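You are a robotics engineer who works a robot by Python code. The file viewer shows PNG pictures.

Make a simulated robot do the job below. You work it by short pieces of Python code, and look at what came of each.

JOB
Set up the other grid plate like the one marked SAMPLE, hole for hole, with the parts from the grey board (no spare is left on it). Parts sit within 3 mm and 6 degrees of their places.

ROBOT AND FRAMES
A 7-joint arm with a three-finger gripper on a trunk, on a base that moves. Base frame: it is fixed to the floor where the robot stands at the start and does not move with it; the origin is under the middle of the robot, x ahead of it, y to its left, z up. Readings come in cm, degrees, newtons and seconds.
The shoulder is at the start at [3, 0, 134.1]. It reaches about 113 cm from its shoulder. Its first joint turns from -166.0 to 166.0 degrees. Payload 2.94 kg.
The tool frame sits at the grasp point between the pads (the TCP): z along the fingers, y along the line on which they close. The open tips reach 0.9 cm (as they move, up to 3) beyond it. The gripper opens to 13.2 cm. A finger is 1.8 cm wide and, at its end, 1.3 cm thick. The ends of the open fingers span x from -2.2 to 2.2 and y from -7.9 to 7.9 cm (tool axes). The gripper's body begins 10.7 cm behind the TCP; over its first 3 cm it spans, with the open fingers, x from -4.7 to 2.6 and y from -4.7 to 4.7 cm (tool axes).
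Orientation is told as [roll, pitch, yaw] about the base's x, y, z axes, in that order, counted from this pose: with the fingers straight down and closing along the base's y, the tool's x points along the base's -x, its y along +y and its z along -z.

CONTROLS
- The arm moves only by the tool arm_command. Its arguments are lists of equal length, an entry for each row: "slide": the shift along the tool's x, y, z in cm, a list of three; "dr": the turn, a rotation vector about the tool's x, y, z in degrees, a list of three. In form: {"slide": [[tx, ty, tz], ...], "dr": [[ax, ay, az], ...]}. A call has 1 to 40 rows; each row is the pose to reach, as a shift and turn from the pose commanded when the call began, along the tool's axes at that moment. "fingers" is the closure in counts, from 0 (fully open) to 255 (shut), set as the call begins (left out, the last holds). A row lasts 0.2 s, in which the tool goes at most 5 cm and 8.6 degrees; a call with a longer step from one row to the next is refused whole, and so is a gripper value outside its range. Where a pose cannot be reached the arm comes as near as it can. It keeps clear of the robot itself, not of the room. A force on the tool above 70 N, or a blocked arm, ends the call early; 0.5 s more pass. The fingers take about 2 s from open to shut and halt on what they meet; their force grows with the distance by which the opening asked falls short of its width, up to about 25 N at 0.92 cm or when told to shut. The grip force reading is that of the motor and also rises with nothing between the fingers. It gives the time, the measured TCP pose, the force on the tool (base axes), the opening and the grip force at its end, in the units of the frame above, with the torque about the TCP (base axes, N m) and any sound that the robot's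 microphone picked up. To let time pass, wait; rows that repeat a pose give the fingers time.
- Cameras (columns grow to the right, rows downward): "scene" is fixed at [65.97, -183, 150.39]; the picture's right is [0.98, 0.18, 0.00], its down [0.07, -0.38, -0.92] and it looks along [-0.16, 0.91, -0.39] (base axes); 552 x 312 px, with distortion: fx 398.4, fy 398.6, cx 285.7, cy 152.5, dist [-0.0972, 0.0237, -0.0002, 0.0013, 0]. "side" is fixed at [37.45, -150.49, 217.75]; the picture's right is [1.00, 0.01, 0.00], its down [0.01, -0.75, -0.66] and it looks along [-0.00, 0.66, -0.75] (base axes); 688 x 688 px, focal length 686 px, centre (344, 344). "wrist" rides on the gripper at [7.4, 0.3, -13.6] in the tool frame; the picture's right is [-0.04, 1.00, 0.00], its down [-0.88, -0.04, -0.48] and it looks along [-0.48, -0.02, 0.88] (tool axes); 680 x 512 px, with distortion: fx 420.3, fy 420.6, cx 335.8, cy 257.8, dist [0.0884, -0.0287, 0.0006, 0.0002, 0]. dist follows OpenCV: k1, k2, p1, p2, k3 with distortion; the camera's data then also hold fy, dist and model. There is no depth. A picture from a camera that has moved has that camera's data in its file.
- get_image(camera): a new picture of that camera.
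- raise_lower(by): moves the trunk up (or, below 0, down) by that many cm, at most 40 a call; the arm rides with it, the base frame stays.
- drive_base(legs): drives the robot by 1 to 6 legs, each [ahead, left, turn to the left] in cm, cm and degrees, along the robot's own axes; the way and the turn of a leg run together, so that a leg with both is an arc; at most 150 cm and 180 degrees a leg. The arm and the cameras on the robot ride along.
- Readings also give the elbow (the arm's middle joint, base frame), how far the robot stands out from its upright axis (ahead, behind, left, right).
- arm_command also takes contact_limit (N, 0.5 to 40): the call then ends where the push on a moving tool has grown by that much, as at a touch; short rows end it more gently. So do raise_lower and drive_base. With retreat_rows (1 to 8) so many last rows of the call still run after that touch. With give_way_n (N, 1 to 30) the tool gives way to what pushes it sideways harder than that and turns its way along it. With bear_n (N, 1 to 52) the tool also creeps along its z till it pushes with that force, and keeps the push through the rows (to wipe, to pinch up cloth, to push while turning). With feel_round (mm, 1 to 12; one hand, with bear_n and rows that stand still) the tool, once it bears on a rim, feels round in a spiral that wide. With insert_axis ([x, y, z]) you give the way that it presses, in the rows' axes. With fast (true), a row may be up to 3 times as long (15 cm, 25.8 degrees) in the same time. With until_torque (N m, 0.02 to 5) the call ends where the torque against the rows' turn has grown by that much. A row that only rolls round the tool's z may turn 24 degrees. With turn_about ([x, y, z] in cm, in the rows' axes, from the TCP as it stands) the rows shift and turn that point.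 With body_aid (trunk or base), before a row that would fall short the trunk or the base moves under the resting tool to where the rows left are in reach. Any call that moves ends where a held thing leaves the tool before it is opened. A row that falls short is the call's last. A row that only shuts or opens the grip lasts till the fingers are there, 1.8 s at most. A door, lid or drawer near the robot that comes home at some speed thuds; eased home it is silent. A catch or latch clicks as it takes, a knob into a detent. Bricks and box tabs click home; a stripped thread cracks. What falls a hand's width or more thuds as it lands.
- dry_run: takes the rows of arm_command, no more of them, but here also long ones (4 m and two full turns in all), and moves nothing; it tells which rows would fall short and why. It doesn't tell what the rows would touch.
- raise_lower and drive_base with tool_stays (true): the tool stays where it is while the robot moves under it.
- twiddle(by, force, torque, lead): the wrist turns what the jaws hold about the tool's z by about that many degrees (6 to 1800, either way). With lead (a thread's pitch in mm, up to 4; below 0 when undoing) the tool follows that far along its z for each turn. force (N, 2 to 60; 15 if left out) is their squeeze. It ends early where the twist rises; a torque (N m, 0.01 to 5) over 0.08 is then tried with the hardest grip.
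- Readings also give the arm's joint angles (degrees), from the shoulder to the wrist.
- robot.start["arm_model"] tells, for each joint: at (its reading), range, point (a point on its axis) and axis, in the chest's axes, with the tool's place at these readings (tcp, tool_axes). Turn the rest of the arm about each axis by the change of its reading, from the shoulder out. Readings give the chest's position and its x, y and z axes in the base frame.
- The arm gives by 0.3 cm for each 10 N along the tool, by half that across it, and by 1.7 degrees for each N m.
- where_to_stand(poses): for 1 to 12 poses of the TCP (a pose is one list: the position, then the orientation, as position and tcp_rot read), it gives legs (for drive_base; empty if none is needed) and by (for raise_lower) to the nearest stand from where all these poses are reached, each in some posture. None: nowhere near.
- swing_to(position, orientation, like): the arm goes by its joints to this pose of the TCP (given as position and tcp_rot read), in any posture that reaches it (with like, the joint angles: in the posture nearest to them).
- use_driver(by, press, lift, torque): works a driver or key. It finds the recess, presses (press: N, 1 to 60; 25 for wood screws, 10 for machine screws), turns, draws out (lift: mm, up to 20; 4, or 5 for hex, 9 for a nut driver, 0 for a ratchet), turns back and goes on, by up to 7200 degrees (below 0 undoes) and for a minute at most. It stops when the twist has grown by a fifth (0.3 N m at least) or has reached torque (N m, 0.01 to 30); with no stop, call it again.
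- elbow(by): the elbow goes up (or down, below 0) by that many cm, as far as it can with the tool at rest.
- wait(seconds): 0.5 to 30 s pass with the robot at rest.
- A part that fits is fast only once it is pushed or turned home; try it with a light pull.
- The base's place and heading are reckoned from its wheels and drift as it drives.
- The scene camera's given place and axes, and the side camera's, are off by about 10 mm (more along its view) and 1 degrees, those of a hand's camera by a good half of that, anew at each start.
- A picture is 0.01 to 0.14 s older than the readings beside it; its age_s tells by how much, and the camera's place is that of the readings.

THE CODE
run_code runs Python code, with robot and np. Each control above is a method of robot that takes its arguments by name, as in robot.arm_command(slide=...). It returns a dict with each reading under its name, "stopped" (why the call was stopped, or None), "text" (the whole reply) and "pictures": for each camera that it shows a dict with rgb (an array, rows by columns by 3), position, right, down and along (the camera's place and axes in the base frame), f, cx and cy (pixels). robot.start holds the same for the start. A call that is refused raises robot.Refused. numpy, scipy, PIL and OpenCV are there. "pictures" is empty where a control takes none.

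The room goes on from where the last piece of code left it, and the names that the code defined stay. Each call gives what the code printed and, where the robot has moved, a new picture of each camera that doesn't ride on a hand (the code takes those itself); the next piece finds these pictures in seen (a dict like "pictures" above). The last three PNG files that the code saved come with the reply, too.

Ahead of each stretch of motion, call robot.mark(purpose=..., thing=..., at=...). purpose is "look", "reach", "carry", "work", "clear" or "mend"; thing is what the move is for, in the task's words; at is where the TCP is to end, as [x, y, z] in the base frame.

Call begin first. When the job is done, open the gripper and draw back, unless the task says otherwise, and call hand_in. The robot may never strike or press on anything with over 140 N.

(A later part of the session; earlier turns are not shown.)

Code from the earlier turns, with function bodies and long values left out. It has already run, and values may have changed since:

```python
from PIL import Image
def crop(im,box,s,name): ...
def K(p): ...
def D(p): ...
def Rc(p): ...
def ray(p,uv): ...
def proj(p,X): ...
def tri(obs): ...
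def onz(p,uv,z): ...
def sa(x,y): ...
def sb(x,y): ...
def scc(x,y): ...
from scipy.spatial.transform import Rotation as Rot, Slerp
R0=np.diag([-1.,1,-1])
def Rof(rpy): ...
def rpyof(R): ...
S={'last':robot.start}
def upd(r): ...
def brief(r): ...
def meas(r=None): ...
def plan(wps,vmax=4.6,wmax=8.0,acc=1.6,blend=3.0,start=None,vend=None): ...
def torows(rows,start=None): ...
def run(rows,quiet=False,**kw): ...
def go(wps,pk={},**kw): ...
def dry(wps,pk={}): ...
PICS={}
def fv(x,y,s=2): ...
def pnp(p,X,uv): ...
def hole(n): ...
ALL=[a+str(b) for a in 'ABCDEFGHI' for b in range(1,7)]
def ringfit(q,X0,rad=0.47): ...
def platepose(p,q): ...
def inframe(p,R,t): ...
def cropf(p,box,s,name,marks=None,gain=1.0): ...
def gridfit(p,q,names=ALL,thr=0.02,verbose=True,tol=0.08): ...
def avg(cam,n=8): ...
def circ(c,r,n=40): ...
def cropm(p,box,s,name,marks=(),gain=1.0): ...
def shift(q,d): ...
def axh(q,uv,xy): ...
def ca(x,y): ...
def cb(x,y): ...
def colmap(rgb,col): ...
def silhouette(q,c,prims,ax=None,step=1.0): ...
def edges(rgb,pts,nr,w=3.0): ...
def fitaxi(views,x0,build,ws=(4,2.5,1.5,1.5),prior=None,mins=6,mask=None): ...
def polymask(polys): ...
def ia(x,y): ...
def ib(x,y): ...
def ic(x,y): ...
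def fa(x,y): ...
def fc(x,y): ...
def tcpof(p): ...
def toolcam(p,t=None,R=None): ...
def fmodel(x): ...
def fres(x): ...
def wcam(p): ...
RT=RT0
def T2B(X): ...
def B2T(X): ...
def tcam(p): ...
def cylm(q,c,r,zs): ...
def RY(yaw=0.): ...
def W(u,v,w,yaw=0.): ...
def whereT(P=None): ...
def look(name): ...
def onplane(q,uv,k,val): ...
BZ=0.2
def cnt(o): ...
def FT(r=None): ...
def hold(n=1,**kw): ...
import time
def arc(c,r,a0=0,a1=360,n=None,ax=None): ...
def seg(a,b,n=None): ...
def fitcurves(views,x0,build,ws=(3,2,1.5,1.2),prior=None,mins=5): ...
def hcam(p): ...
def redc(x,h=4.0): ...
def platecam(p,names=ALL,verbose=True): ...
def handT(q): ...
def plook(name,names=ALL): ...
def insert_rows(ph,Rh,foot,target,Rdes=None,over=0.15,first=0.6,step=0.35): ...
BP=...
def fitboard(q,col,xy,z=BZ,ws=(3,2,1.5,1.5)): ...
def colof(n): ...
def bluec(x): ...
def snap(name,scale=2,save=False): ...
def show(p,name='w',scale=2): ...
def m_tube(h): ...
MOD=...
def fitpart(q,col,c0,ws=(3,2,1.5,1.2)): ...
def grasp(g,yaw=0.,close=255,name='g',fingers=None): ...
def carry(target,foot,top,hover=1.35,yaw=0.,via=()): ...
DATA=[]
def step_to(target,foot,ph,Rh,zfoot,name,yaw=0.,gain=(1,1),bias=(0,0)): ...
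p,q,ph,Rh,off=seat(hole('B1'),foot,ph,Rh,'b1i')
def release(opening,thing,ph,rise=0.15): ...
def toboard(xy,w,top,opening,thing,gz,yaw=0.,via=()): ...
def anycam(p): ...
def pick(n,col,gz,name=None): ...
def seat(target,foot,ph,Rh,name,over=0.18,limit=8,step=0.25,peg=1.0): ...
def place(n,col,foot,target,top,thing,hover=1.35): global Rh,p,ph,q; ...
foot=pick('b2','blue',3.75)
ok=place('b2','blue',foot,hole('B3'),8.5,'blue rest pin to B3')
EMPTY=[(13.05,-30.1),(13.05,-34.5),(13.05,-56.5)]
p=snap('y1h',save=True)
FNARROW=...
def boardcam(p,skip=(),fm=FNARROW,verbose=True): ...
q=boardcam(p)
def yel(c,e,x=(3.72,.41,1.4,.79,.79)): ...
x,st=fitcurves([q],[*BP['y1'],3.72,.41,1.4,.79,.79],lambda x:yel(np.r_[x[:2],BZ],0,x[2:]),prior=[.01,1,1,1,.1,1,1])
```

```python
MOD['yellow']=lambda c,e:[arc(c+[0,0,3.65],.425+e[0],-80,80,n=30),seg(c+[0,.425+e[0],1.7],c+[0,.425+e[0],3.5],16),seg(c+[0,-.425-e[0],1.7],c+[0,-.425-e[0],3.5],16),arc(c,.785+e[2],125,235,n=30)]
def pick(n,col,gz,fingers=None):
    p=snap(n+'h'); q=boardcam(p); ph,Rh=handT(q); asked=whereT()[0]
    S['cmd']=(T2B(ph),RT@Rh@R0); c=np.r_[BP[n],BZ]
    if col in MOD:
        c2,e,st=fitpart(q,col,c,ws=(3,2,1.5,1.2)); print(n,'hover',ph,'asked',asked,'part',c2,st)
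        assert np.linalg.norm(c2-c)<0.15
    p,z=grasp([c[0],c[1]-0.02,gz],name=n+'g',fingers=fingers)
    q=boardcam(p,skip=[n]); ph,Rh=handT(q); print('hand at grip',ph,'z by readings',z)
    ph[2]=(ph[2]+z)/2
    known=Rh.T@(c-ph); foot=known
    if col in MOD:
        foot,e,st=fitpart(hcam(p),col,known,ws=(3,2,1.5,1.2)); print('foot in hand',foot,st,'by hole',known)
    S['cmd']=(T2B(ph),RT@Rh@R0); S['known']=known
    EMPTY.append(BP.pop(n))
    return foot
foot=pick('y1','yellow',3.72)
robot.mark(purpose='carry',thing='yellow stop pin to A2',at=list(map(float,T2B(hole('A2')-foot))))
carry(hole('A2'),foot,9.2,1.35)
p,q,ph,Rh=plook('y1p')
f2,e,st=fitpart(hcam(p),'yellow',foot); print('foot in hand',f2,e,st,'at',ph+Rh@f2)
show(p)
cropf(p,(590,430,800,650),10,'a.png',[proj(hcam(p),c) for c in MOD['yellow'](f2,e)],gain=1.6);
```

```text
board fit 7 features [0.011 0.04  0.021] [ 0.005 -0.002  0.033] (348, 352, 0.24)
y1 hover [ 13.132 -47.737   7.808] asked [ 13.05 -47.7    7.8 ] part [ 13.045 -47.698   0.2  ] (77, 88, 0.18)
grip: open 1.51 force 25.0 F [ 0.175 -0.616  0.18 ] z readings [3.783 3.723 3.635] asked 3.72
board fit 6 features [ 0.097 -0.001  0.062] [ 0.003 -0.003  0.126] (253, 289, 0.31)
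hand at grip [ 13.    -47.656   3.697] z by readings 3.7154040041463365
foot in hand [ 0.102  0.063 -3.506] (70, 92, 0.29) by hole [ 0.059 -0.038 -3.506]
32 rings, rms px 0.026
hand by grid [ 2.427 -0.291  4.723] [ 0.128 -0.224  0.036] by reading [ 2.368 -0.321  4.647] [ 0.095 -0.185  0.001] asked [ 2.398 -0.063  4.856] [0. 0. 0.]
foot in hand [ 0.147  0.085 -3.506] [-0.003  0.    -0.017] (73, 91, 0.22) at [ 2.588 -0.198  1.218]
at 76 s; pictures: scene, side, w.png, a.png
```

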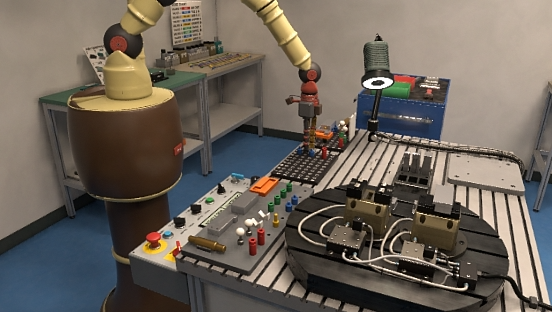

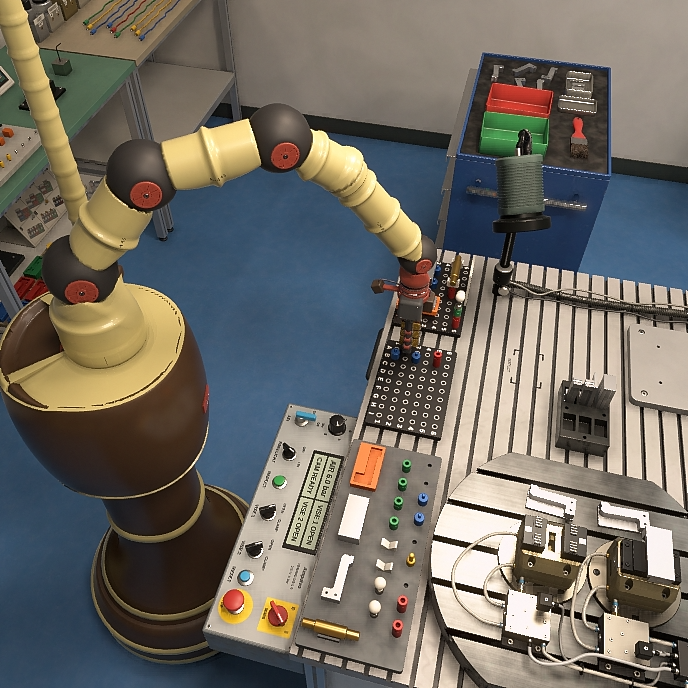

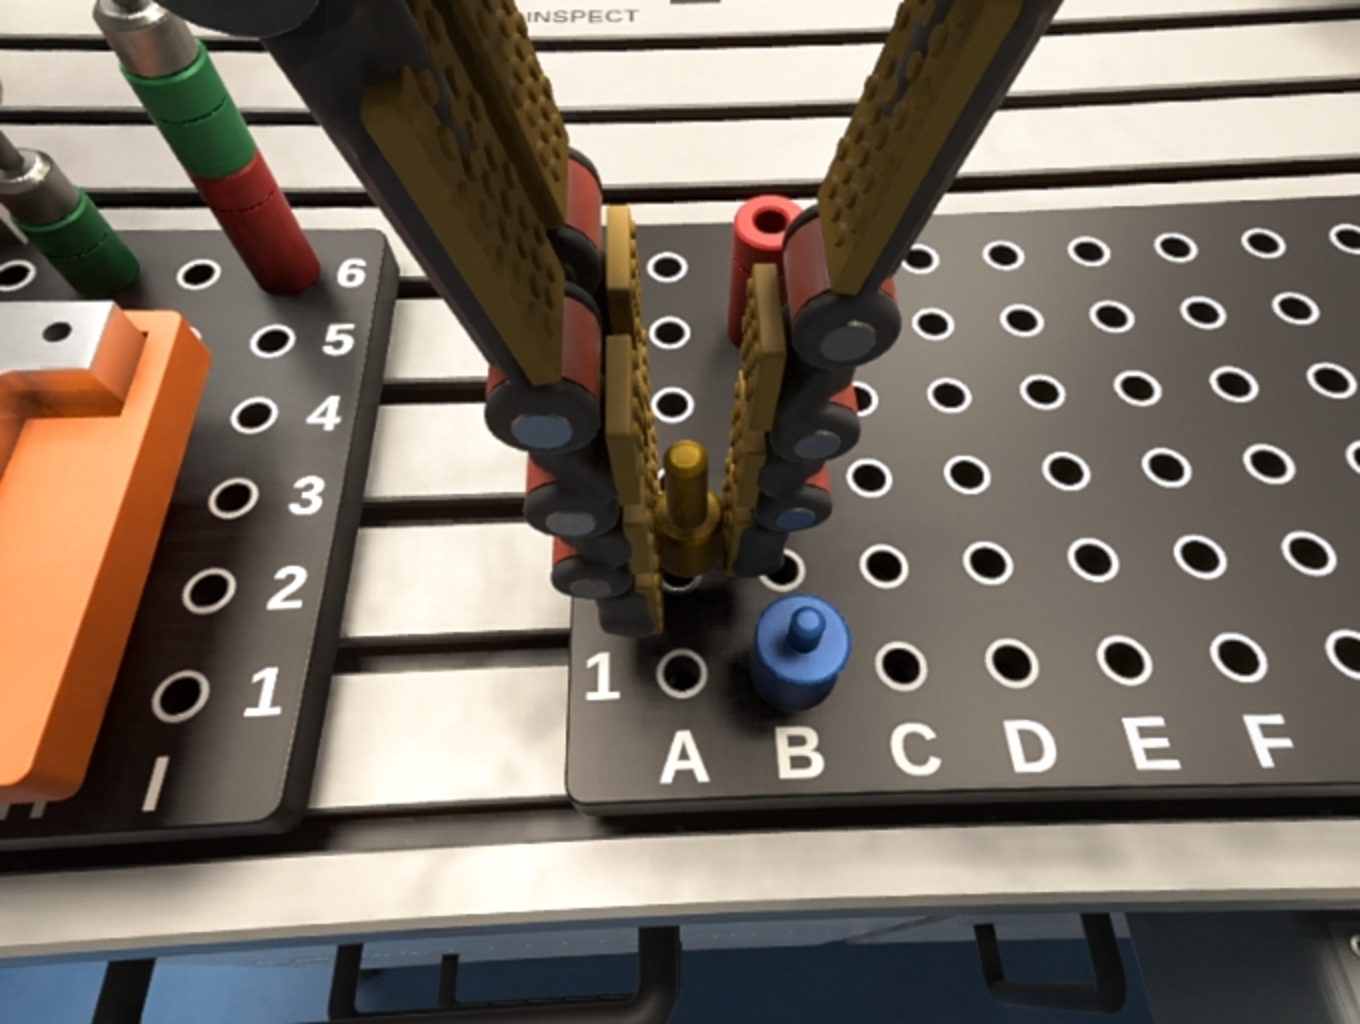

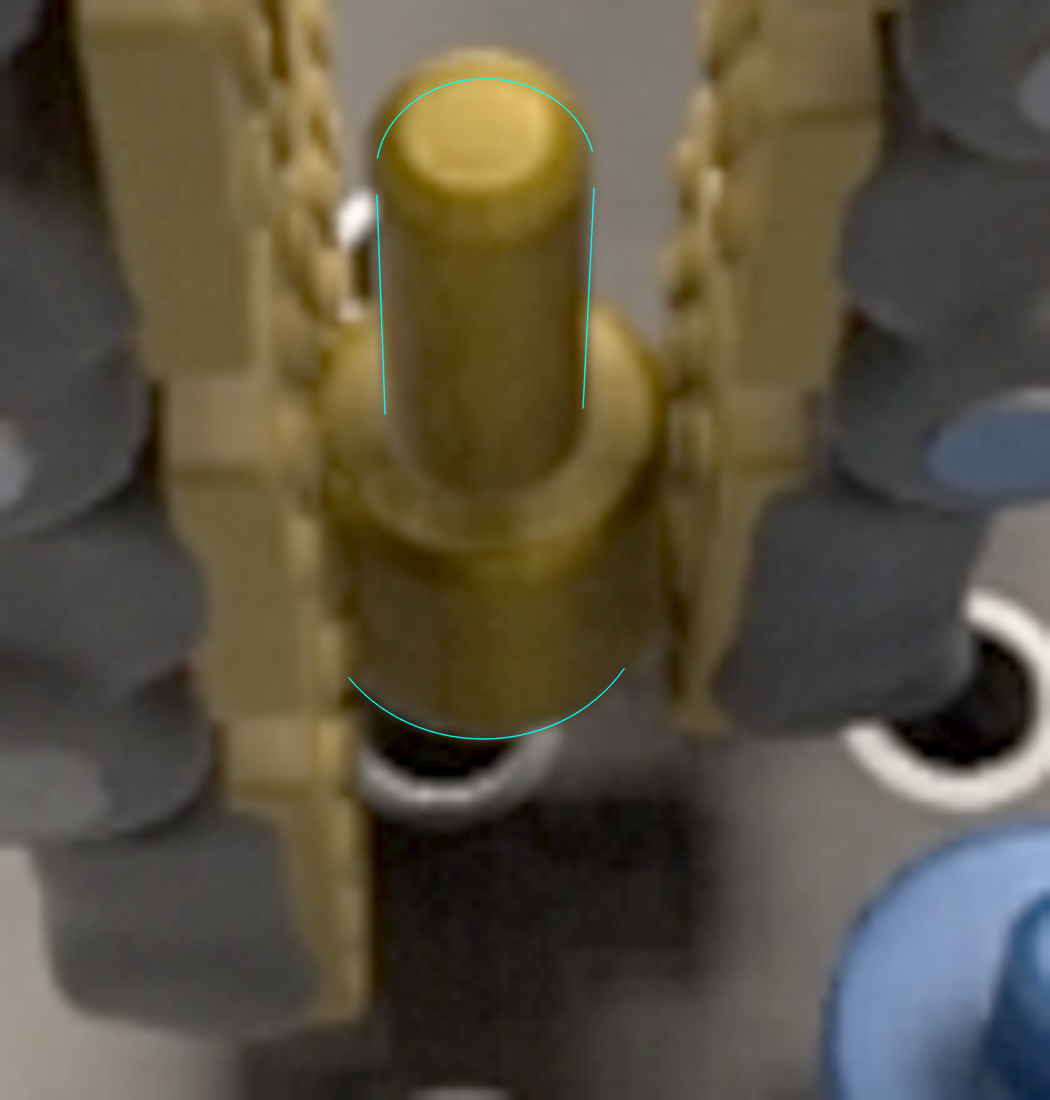

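```python
def yelt(x):
    c=np.r_[x[:2],foot[2]]; t=np.array([x[2],x[3],0])/3.6
    f=lambda z:c+t*z+[0,0,z]
    return [arc(f(3.65),.425,-80,80,n=30),seg(f(1.7)+[0,.425,0],f(3.5)+[0,.425,0],16),seg(f(1.7)-[0,.425,0],f(3.5)-[0,.425,0],16),arc(c,.785,125,235,n=30),arc(f(3.8),.3,120,240,n=16)]
ims=[]
for k in ['y1g','y1p']:
    x,st=fitcurves([hcam(PICS[k])],[.12,.07,.12,0.02],yelt,ws=(2.5,2,1.5,1.2)); print(k,x,st)
    ims.append(cropf(PICS[k],(620,430,760,610),10,'a.png',[proj(hcam(p),c) for c in yelt(x)],gain=1.6))
Image.fromarray(np.hstack(ims)).save('a.png')
```

```text
y1g [0.062 0.015 0.036 0.084] (96, 108, 0.15)
y1p [0.164 0.053 0.105 0.054] (102, 107, 0.2)
at 76 s; pictures: a.png
```

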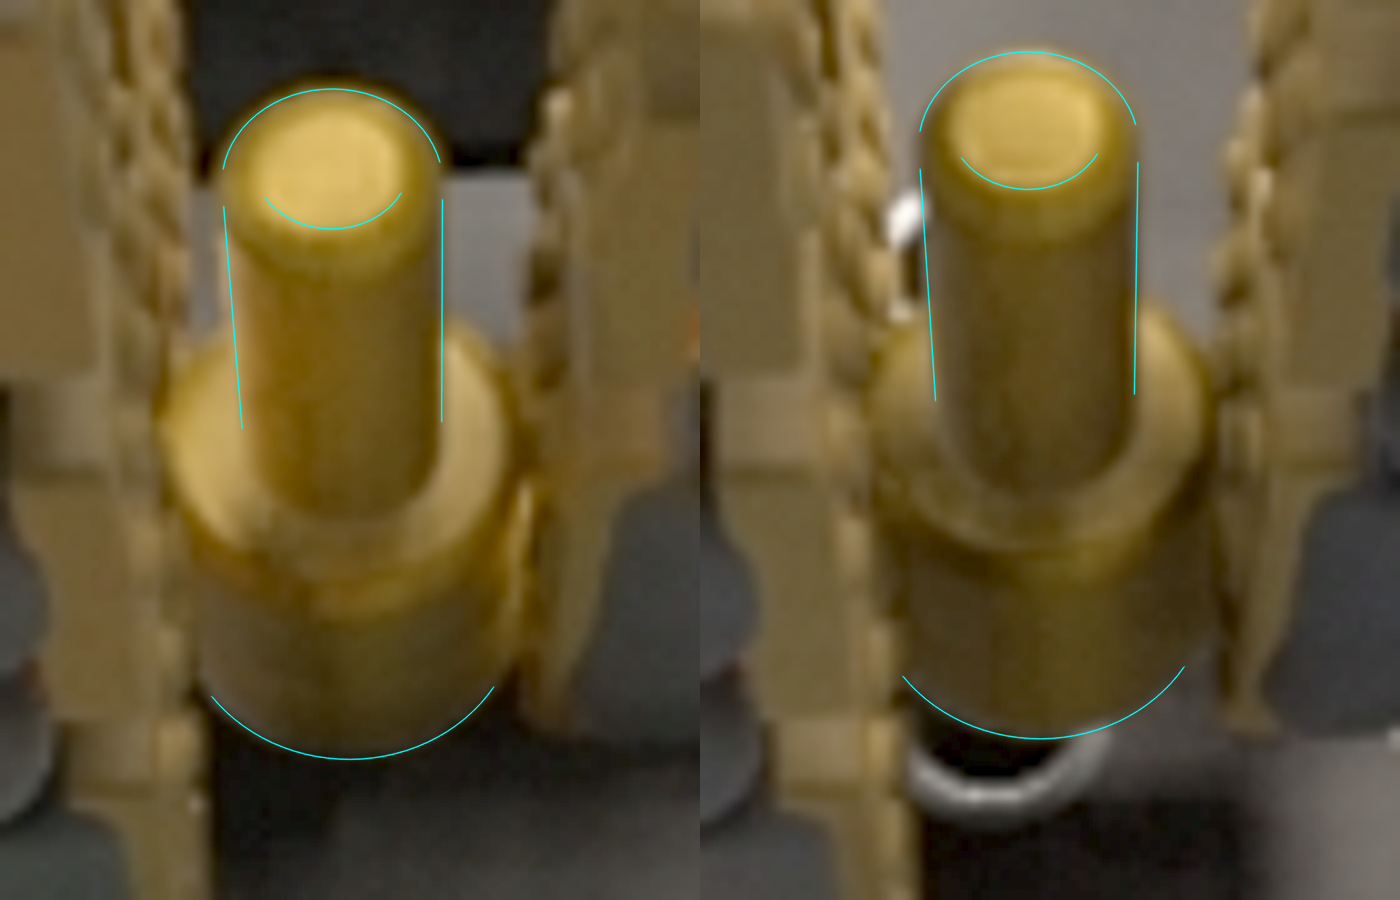

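```python
print(S['last']['opening'])
f2=np.array([0.15,0.05,foot[2]])
p,q,ph,Rh,off=seat(hole('A2'),f2,ph,Rh,'y1i')
print(fitcurves([hcam(p)],[.16,.05,.1,0.05],yelt,ws=(2.5,2,1.5,1.2))); show(p)
```

```text
1.48
F [ 1.969 -5.383  2.7  ] stop None
30 rings, rms px 0.023
hand by grid [2.334 0.021 3.458] [-0.073 -0.262 -0.059] by reading [ 2.359 -0.022  3.47 ] [-0.205 -0.347 -0.156] asked [ 2.336 -0.058  3.326] [ 0.128 -0.224  0.036]
foot at [ 2.5    0.066 -0.048] off [-0.     0.066 -0.048]
(array([0.156, 0.032, 0.104, 0.067]), (105, 108, 0.14))
at 78 s; pictures: scene, side, w.png
```

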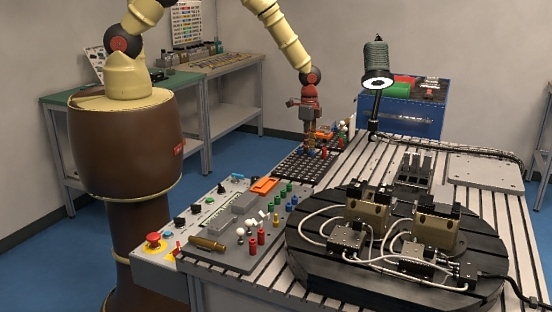

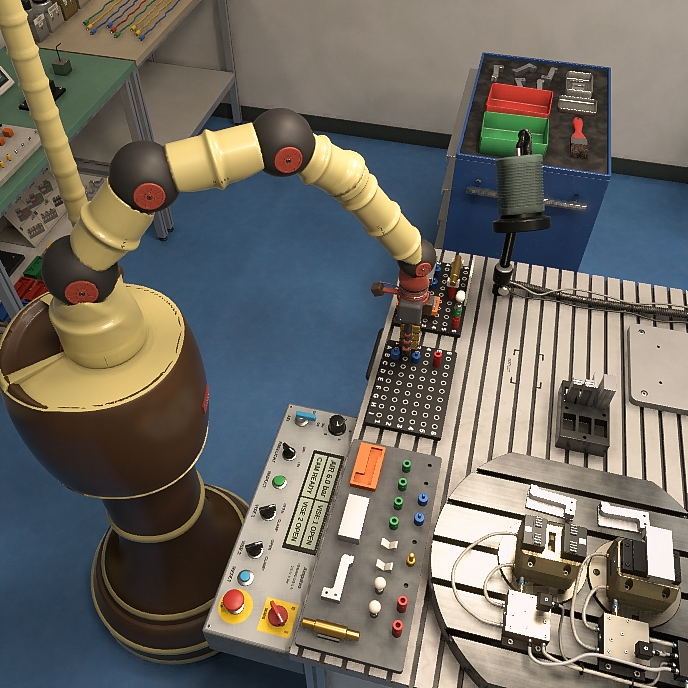

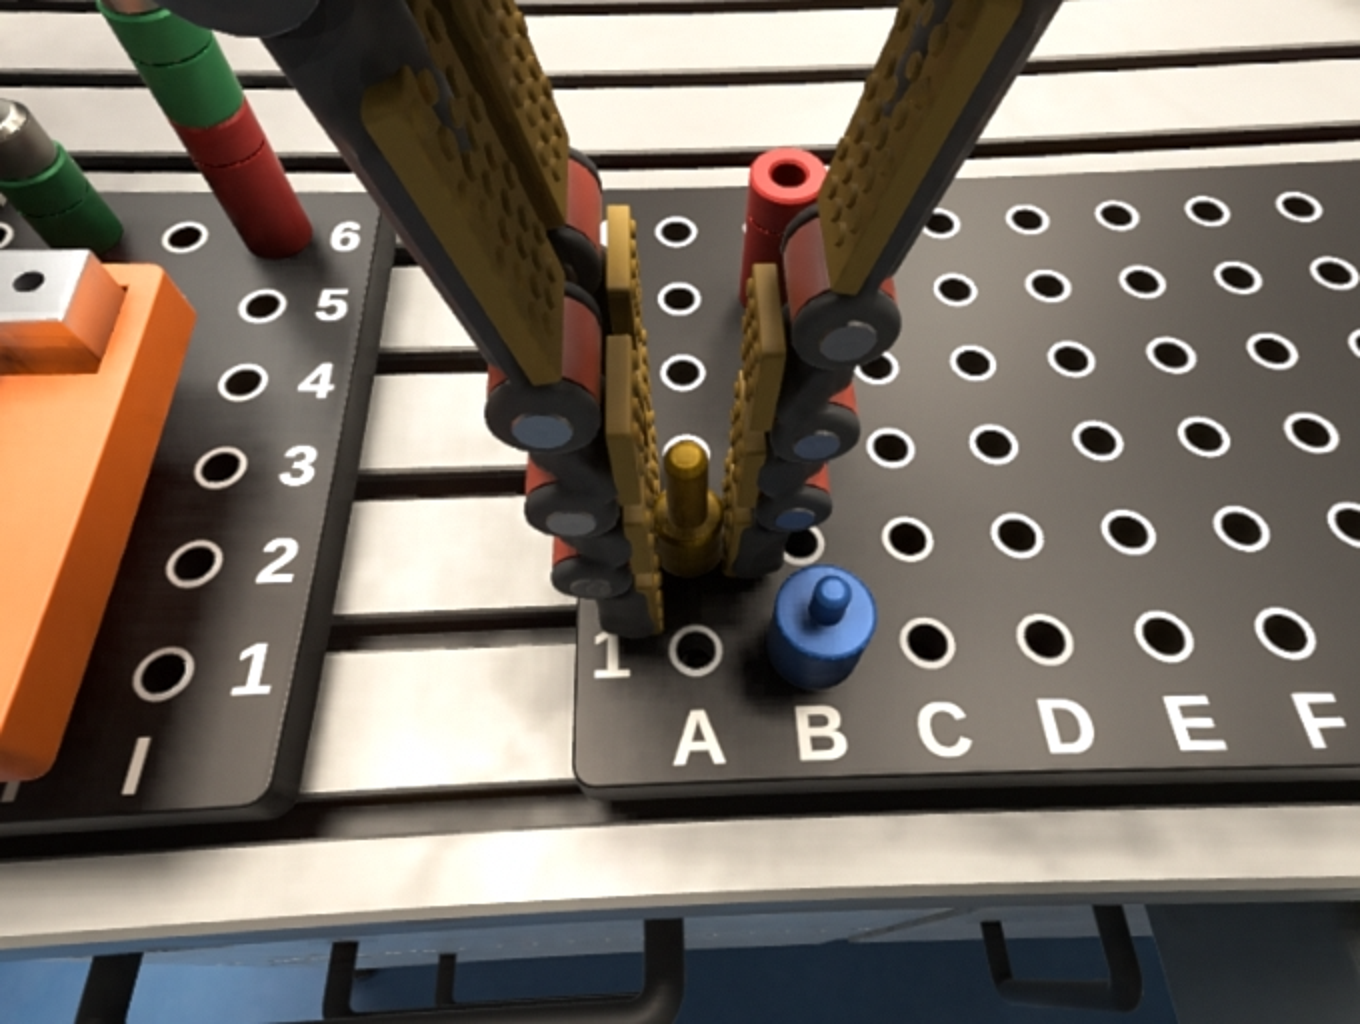

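```python
UO=0.17
def pick(n,col,gz,fingers=None):
    p=snap(n+'h'); q=boardcam(p); ph,Rh=handT(q); asked=whereT()[0]
    S['cmd']=(T2B(ph),RT@Rh@R0); c=np.r_[BP[n],BZ]
    if col in MOD:
        c2,e,st=fitpart(q,col,c,ws=(3,2,1.5,1.2)); print(n,'hover',ph,'asked',asked,'part',c2,st)
        assert np.linalg.norm(c2-c)<0.15
    p,z=grasp([c[0]-UO,c[1]-0.04,gz],name=n+'g',fingers=fingers)
    q=boardcam(p,skip=[n]); ph,Rh=handT(q); print('hand at grip',ph,'z by readings',z)
    ph[2]=(ph[2]+z)/2-0.02
    known=Rh.T@(c-ph); foot=known
    if col in MOD:
        foot,e,st=fitpart(hcam(p),col,known,ws=(3,2,1.5,1.2)); print('foot in hand',foot,st,'by hole',known)
    S['cmd']=(T2B(ph),RT@Rh@R0); S['known']=known
    EMPTY.append(BP.pop(n))
    return foot
release(2.6,'yellow stop pin in A2',ph)
toboard((BP['y2'][0]-UO,BP['y2'][1]),7.8,8.8,2.6,'yellow stop pin for E2',3.7)
foot=pick('y2','yellow',3.7)
robot.mark(purpose='carry',thing='yellow stop pin to E2',at=list(map(float,T2B(hole('E2')-foot))))
carry(hole('E2'),foot,9.0,1.4)
p,q,ph,Rh=plook('y2p')
for k in ['y2g','y2p']:
    x,st=fitcurves([hcam(PICS[k])],[foot[0],foot[1],0.03,0.03],yelt,ws=(3,2,1.5,1.2)); print(k,x,st)
cropf(p,(590,430,800,650),8,'a.png',[proj(hcam(p),c) for c in yelt(x)],gain=1.6);
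```

```text
board fit 7 features [0.094 0.055 0.032] [ 0.002 -0.002  0.09 ] (332, 349, 0.24)
y2 hover [ 12.966 -51.991   7.568] asked [ 12.88 -52.1    7.8 ] part [ 13.053 -52.105   0.2  ] (77, 92, 0.13)
grip: open 1.46 force 24.7 F [-0.017 -0.468 -0.1  ] z readings [3.863 3.863 3.843] asked 3.7
board fit 5 features [ 0.072 -0.041 -0.017] [ 0.    -0.001 -0.026] (215, 238, 0.25)
hand at grip [ 12.846 -52.119   3.826] z by readings 3.817420070510159
foot in hand [ 0.189  0.063 -3.602] (78, 92, 0.15) by hole [ 0.204  0.002 -3.602]
28 rings, rms px 0.036
hand by grid [  2.304 -10.043   4.739] [-0.237 -0.001 -0.106] by reading [  2.306 -10.07    4.712] [-0.297 -0.055 -0.231] asked [  2.311 -10.063   5.002] [0. 0. 0.]
y2g [0.183 0.037 0.024 0.026] (94, 108, 0.18)
y2p [ 0.208  0.044 -0.008  0.016] (96, 108, 0.13)
at 91 s; pictures: scene, side, a.png
```

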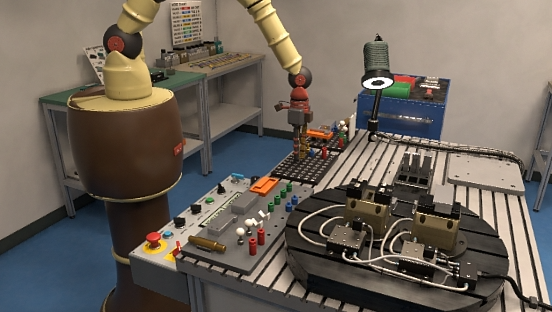

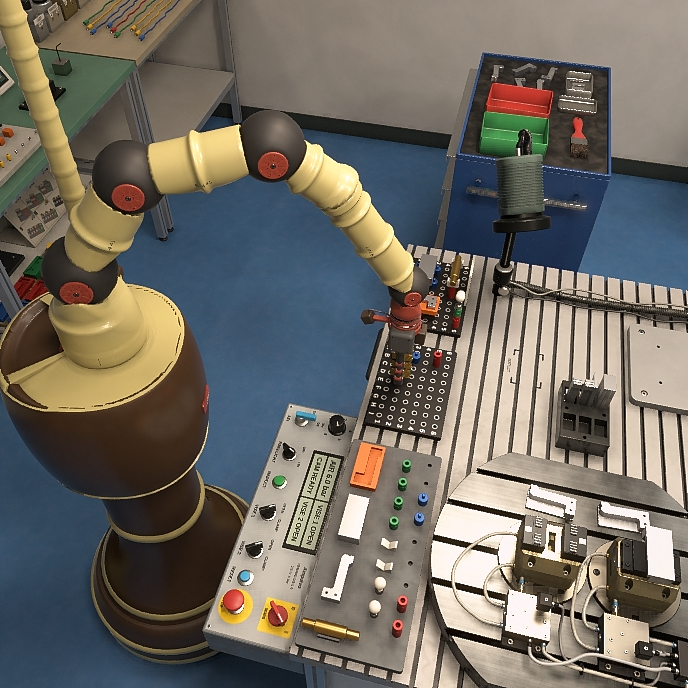

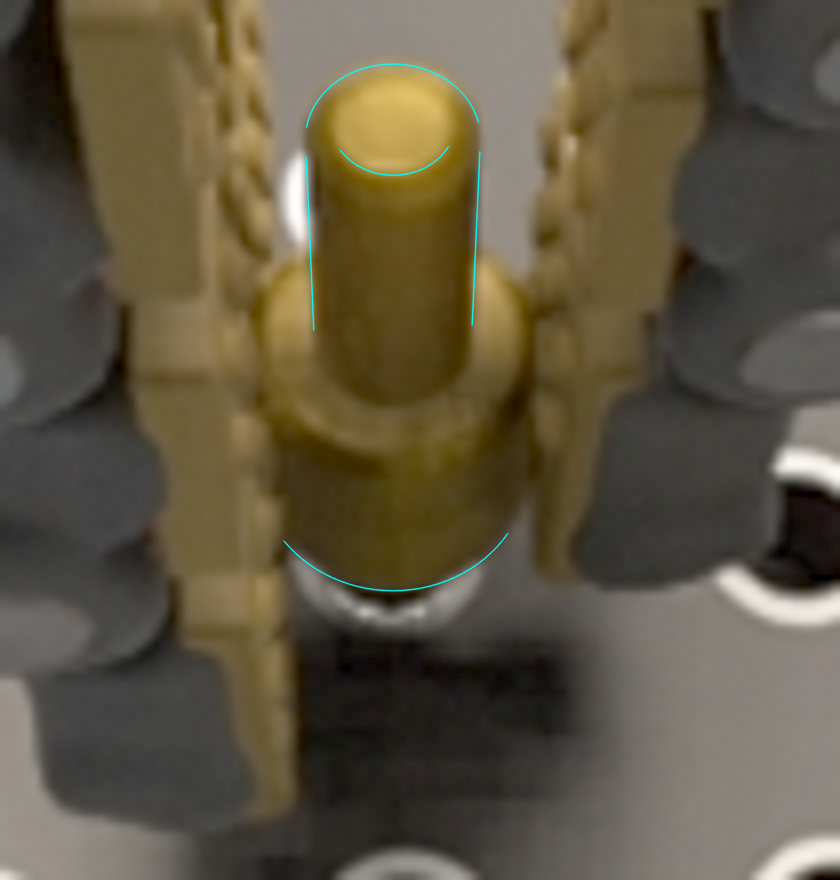

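```python
f2=np.array([0.2,0.045,foot[2]])
p,q,ph,Rh,off=seat(hole('E2'),f2,ph,Rh,'y2i')
assert abs(off[2])<0.17 and np.linalg.norm(off[:2])<0.15
release(3.0,'yellow stop pin in E2',ph)
toboard((BP['b3'][0]-UO,BP['b3'][1]),7.0,8.8,3.0,'blue rest pin for D1',3.7)
foot=pick('b3','blue',3.7)
ok=place('b3','blue',foot,hole('D1'),9.6,'blue rest pin to D1',hover=1.5); print(ok); show(p)
```

```text
F [-4.753 -0.78   5.7  ] stop None
29 rings, rms px 0.038
hand by grid [ 2.356 -9.998  3.595] [-0.263  0.227 -0.099] by reading [ 2.383 -9.948  3.566] [-0.22   0.146 -0.069] asked [  2.3   -10.03    3.422] [-0.237 -0.001 -0.106]
foot at [ 2.542 -9.97  -0.008] off [ 0.042  0.03  -0.008]
board fit 9 features [-0.006 -0.041  0.108] [-0.    -0.001  0.09 ] (407, 409, 0.24)
b3 hover [ 12.838 -38.999   6.948] asked [ 12.88 -38.9    7.  ] part [ 13.068 -38.899   0.2  ] (58, 70, 0.15)
grip: open 1.9 force 25.3 F [-0.114  0.085  0.3  ] z readings [3.783 3.783 3.722] asked 3.7
board fit 8 features [-0.05   0.065  0.072] [ 0.003 -0.001 -0.002] (354, 378, 0.26)
hand at grip [ 13.002 -38.884   3.794] z by readings 3.7472051534074273
foot in hand [ 0.039  0.044 -3.55 ] (68, 90, 0.19) by hole [ 0.058 -0.014 -3.55 ]
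26 rings, rms px 0.030
hand by grid [-0.154 -7.482  4.602] [-0.026 -0.026 -0.087] by reading [-0.223 -7.455  4.537] [ 0.029 -0.104 -0.157] asked [-0.039 -7.544  5.05 ] [0. 0. 0.]
foot in hand [ 0.042  0.033 -3.55 ] (76, 101, 0.16) at [-0.11  -7.45   1.052]
F [0.557 1.068 0.6  ] stop None
27 rings, rms px 0.049
hand by grid [-0.059 -7.55   3.593] [ 0.059 -0.046 -0.098] by reading [-0.002 -7.577  3.534] [ 0.022 -0.083 -0.171] asked [-0.044 -7.532  3.37 ] [-0.026 -0.026 -0.087]
foot at [-0.014 -7.513  0.042] off [-0.014 -0.013  0.042]
True
at 106 s; pictures: scene, side, w.png
```

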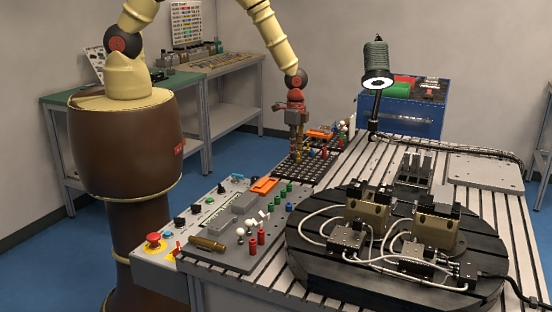

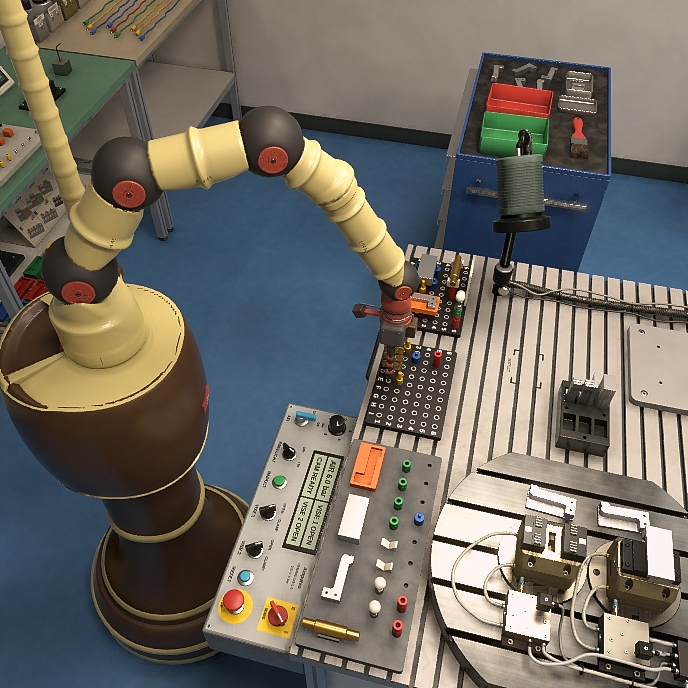

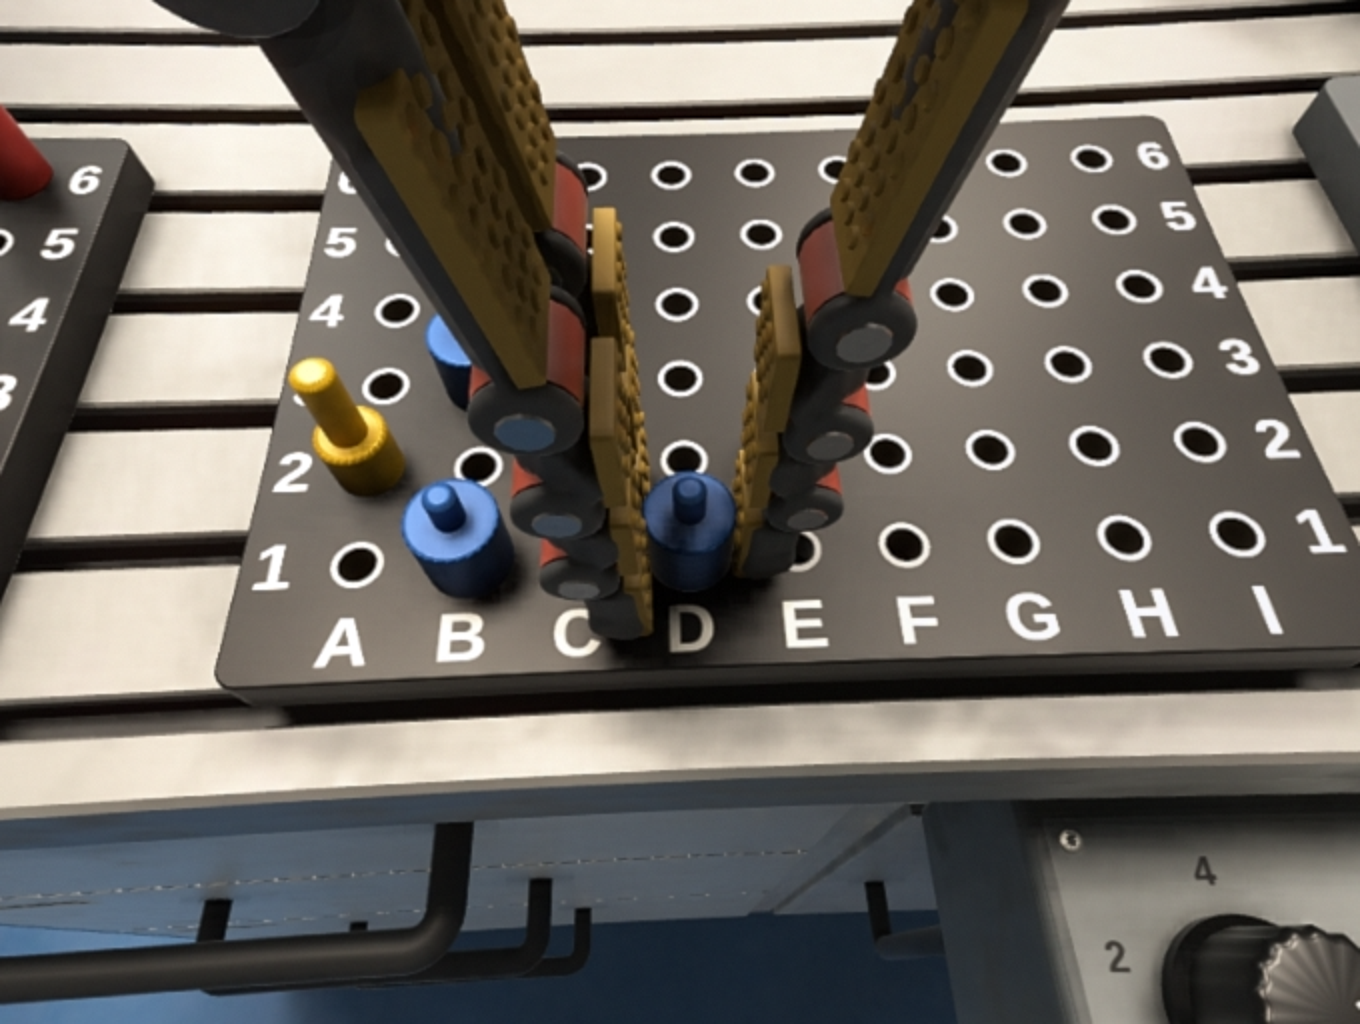

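```python
def plan(wps,vmax=4.6,wmax=8.0,acc=1.6,blend=3.0,start=None,tail=0.8):
    p0,Ra=start or S['cmd']
    P=[np.array(p0,float)]+[np.array(w[0],float) for w in wps]; Rs=[Ra]+[w[1] for w in wps]
    L=[max(np.linalg.norm(P[i+1]-P[i]),np.degrees(Rot.from_matrix(Rs[i].T@Rs[i+1]).magnitude())*vmax/wmax,1e-4) for i in range(len(wps))]
    s=np.r_[0,np.cumsum(L)]; sl=Slerp(s,Rot.from_matrix(np.array(Rs))); P=np.array(P)
    def lin(t): return np.array([np.interp(t,s,P[:,k]) for k in range(3)])
    def pos(t):
        for i in range(1,len(s)-1):
            bl=blend[i-1] if np.ndim(blend) else blend
            b=min(bl,L[i-1]/2,L[i]/2)
            if b>0 and abs(t-s[i])<b:
                u=(t-s[i]+b)/(2*b); return (1-u)**2*lin(s[i]-b)+2*u*(1-u)*P[i]+u*u*lin(s[i]+b)
        return lin(t)
    T=s[-1]; d=np.linspace(0,T,2001); dm=(d[1:]+d[:-1])/2; rem=T-dm
    v=np.minimum.reduce([np.full_like(dm,vmax),np.sqrt(2*acc*dm),np.sqrt(2*acc*rem),0.12+tail*0.7*rem**0.85])
    tt=np.r_[0,np.cumsum(np.diff(d)/v)]; n=max(1,int(np.ceil(tt[-1])))
    ds=np.interp(np.arange(1,n+1)*tt[-1]/n,tt,d).clip(0,T)
    return [(pos(a),sl([a]).as_matrix()[0]) for a in ds]
print([round(float(np.linalg.norm(a[0]-S['cmd'][0])),2) for a in plan([(S['cmd'][0]+[0,0,30],S['cmd'][1])],acc=1.3)])
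release(3.0,'blue rest pin in D1',ph)
toboard((BP['b4'][0]-UO,BP['b4'][1]),7.0,8.8,3.0,'blue rest pin for D3',3.7)
foot=pick('b4','blue',3.7)
ok=place('b4','blue',foot,hole('D3'),9.6,'blue rest pin to D3',hover=1.5); print(ok); show(p)
```

```text
[0.66, 2.52, 5.58, 9.76, 14.19, 18.61, 22.35, 25.01, 26.87, 28.14, 28.98, 29.51, 29.83, 30.0]
board fit 10 features [ 0.026 -0.048  0.117] [ 0.004 -0.002  0.049] (444, 449, 0.22)
b4 hover [ 12.981 -43.271   7.138] asked [ 12.88 -43.3    7.  ] part [ 13.024 -43.302   0.2  ] (75, 84, 0.2)
grip: open 1.91 force 24.5 F [-0.223  0.15   0.13 ] z readings [3.763 3.623 3.57 ] asked 3.7
board fit 8 features [-0.007  0.046  0.168] [ 0.007 -0.001  0.016] (340, 347, 0.23)
hand at grip [ 12.92  -43.31    3.738] z by readings 3.6641319517802087
foot in hand [ 0.071  0.036 -3.481] (78, 96, 0.18) by hole [ 0.136  0.009 -3.481]
35 rings, rms px 0.049
hand by grid [ 4.77  -7.586  4.938] [-0.085  0.092 -0.143] by reading [ 4.81  -7.535  4.795] [-0.195 -0.004 -0.201] asked [ 4.929 -7.536  4.981] [0. 0. 0.]
foot in hand [ 0.117  0.027 -3.481] (83, 99, 0.15) at [ 4.882 -7.564  1.457]
F [-3.105  0.458  0.1  ] stop stopped in row 6: the force on the tool changed by as much as was asked; the commanded pose now lies on the row's line, as far along as the tool got
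34 rings, rms px 0.048
hand by grid [ 4.947 -7.534  4.133] [-0.176  0.466 -0.129] by reading [ 4.927 -7.478  4.106] [-0.169  0.531 -0.209] asked [ 4.939 -7.556  4.163] [-0.1   0.3  -0.22]
foot at [ 5.036 -7.518  0.651] off [ 0.036 -0.018  0.651]
False
at 121 s; pictures: scene, side, w.png
```

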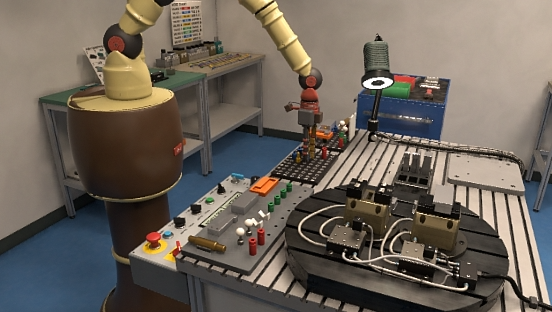

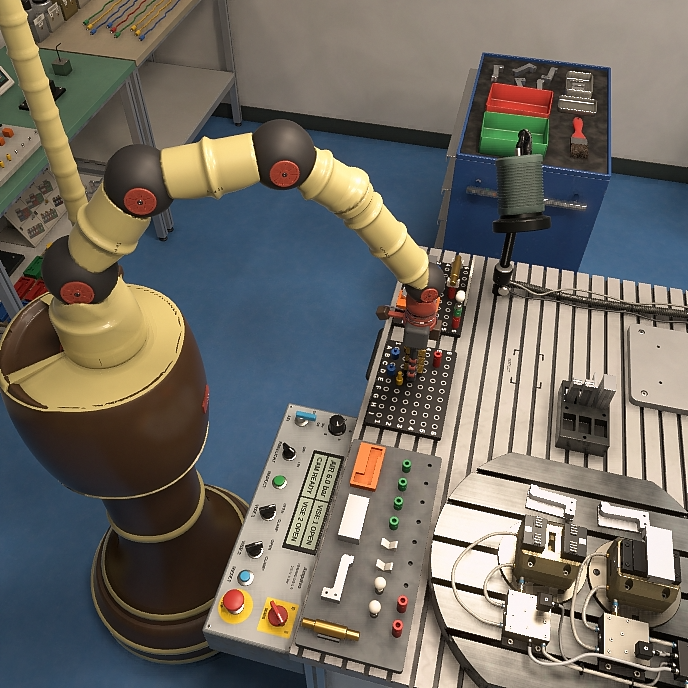

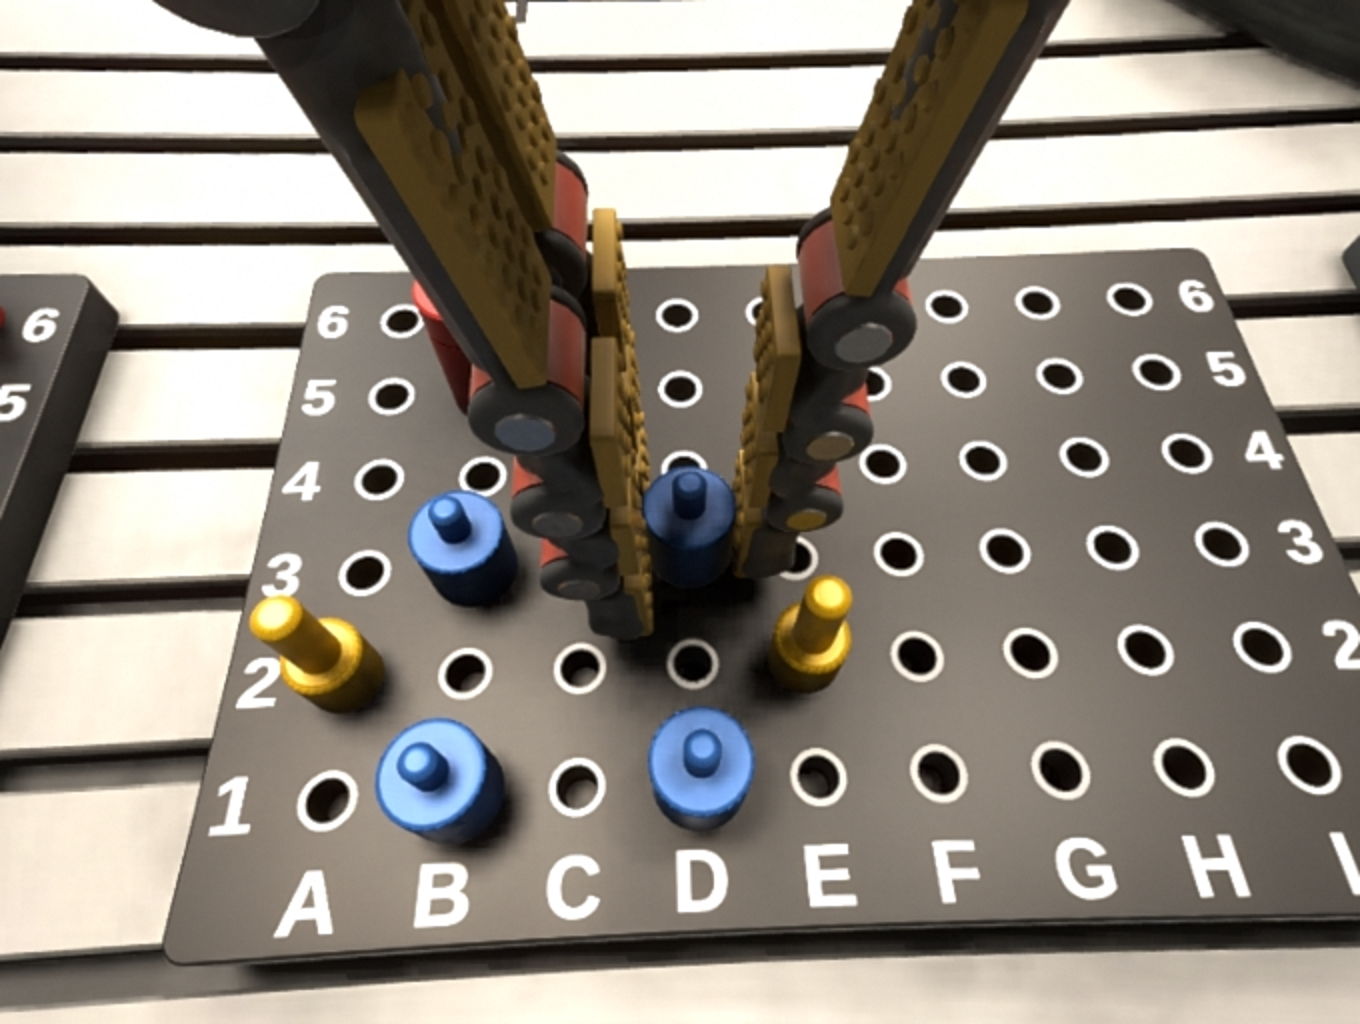

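```python
def finish(target,foot,ph,Rh,name,over=0.18,limit=10):
    F=np.array(S['last']['contact_force'])@RT; f=ph+Rh@foot
    d=np.r_[F[:2]*0.015+(np.array(target[:2])-f[:2])*0.8,0]; tot=f[2]-target[2]+over; n=int(np.ceil(tot/0.25))
    Rb=S['cmd'][1]
    r=run([(T2B(ph+d+[0,0,-tot*k/n]),Rb) for k in range(1,n+1)],quiet=True,contact_limit=limit)
    print('F',np.array(r['contact_force'])@RT,'stop',r['stopped'])
    p,q,ph2,Rh2=plook(name); f=ph2+Rh2@foot; print('foot at',f,'off',f-target)
    return p,q,ph2,Rh2,f-target
p,q,ph,Rh,off=finish(hole('D3'),S['foot'],ph,Rh,'b4j')
```

```text
F [-4.243 -1.167  1.5  ] stop None
33 rings, rms px 0.051
hand by grid [ 4.93  -7.485  3.506] [-0.16   0.29  -0.137] by reading [ 4.961 -7.543  3.431] [-0.241  0.188 -0.161] asked [ 4.872 -7.513  3.302] [-0.176  0.466 -0.129]
foot at [ 5.03  -7.468  0.024] off [0.03  0.032 0.024]
at 122 s; pictures: scene, side
```

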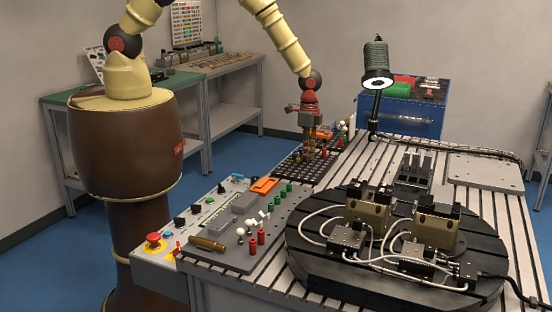

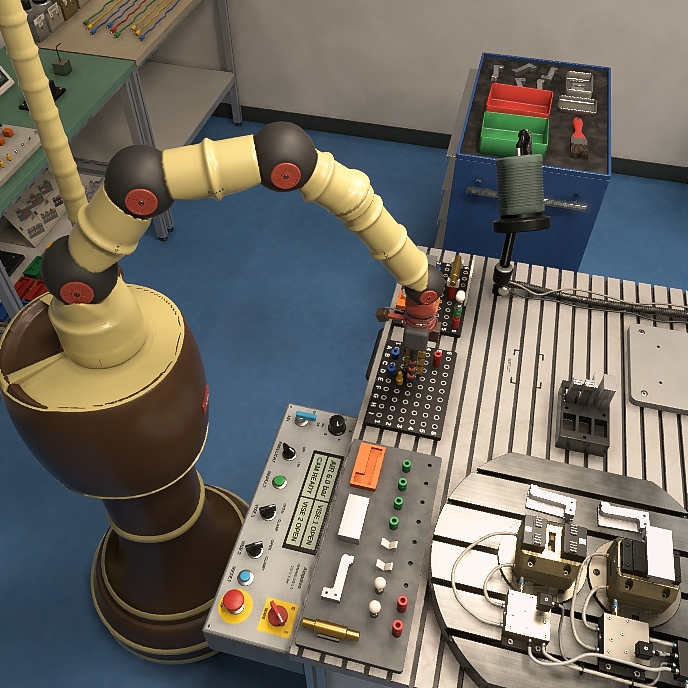

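```python
def seat(target,foot,ph,Rh,name,over=0.18,limit=10,step=0.25,peg=1.0,gain=0.75,bias=(-0.025,0)):
    f=ph+Rh@foot; d=np.array(target,float)-f; d[:2]=d[:2]*gain+bias
    Rb=S['cmd'][1]; tot=-d[2]+over; z1=max(0.03,min(0.2,(-d[2]-peg)*.4)); n=int(np.ceil((tot-z1)/step))
    rows=[(T2B(ph+[d[0],d[1],-z1]),Rb)]+[(T2B(ph+[d[0],d[1],-z1-(tot-z1)*k/n]),Rb) for k in range(1,n+1)]
    r=run(rows,quiet=True,contact_limit=limit)
    print('F',np.array(r['contact_force'])@RT,'stop',r['stopped'])
    p,q,ph2,Rh2=plook(name); f=ph2+Rh2@foot; print('foot at',f,'off',f-target); DATA.append((name,d,ph2-ph))
    return p,q,ph2,Rh2,f-target
release(2.8,'blue rest pin in D3',ph)
toboard((BP['g1'][0]-UO,BP['g1'][1]),6.6,8.6,2.8,'green standoff for H1',3.8)
foot=pick('g1','green',3.8)
ok=place('g1','green',foot,hole('H1'),8.2,'green standoff to H1',hover=1.45); print(ok); show(p)
```

```text
board fit 6 features [-0.09  -0.047  0.095] [-0.001 -0.003 -0.016] (286, 289, 0.17)
g1 hover [  8.325 -32.306   6.636] asked [  8.28 -32.3    6.6 ] part [  8.452 -32.297   0.2  ] (118, 120, 0.12)
grip: open 1.67 force 25.1 F [-0.034 -0.07  -0.26 ] z readings [3.773 3.793 3.763] asked 3.8
board fit 4 features [0.032 0.03  0.08 ] [-0.001 -0.002  0.064] (159, 164, 0.13)
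hand at grip [  8.28  -32.296   3.843] z by readings 3.782462852750993
foot in hand [ 0.168  0.042 -3.593] (134, 135, 0.14) by hole [ 0.165 -0.006 -3.593]
22 rings, rms px 0.026
hand by grid [ -0.026 -17.584   4.924] [-0.094 -0.026 -0.129] by reading [ -0.017 -17.63    4.93 ] [-0.138 -0.041 -0.191] asked [ -0.168 -17.542   5.043] [0. 0. 0.]
foot in hand [ 0.163  0.048 -3.593] (131, 139, 0.15) at [  0.138 -17.542   1.331]
F [ 2.111 -1.429  2.7  ] stop None
23 rings, rms px 0.033
hand by grid [ -0.176 -17.514   3.544] [-0.096 -0.107 -0.152] by reading [ -0.207 -17.447   3.453] [-0.082 -0.068 -0.168] asked [ -0.155 -17.553   3.413] [-0.094 -0.026 -0.129]
foot at [ -0.006 -17.472  -0.049] off [-0.006  0.028 -0.049]
True
at 135 s; pictures: scene, side, w.png
```

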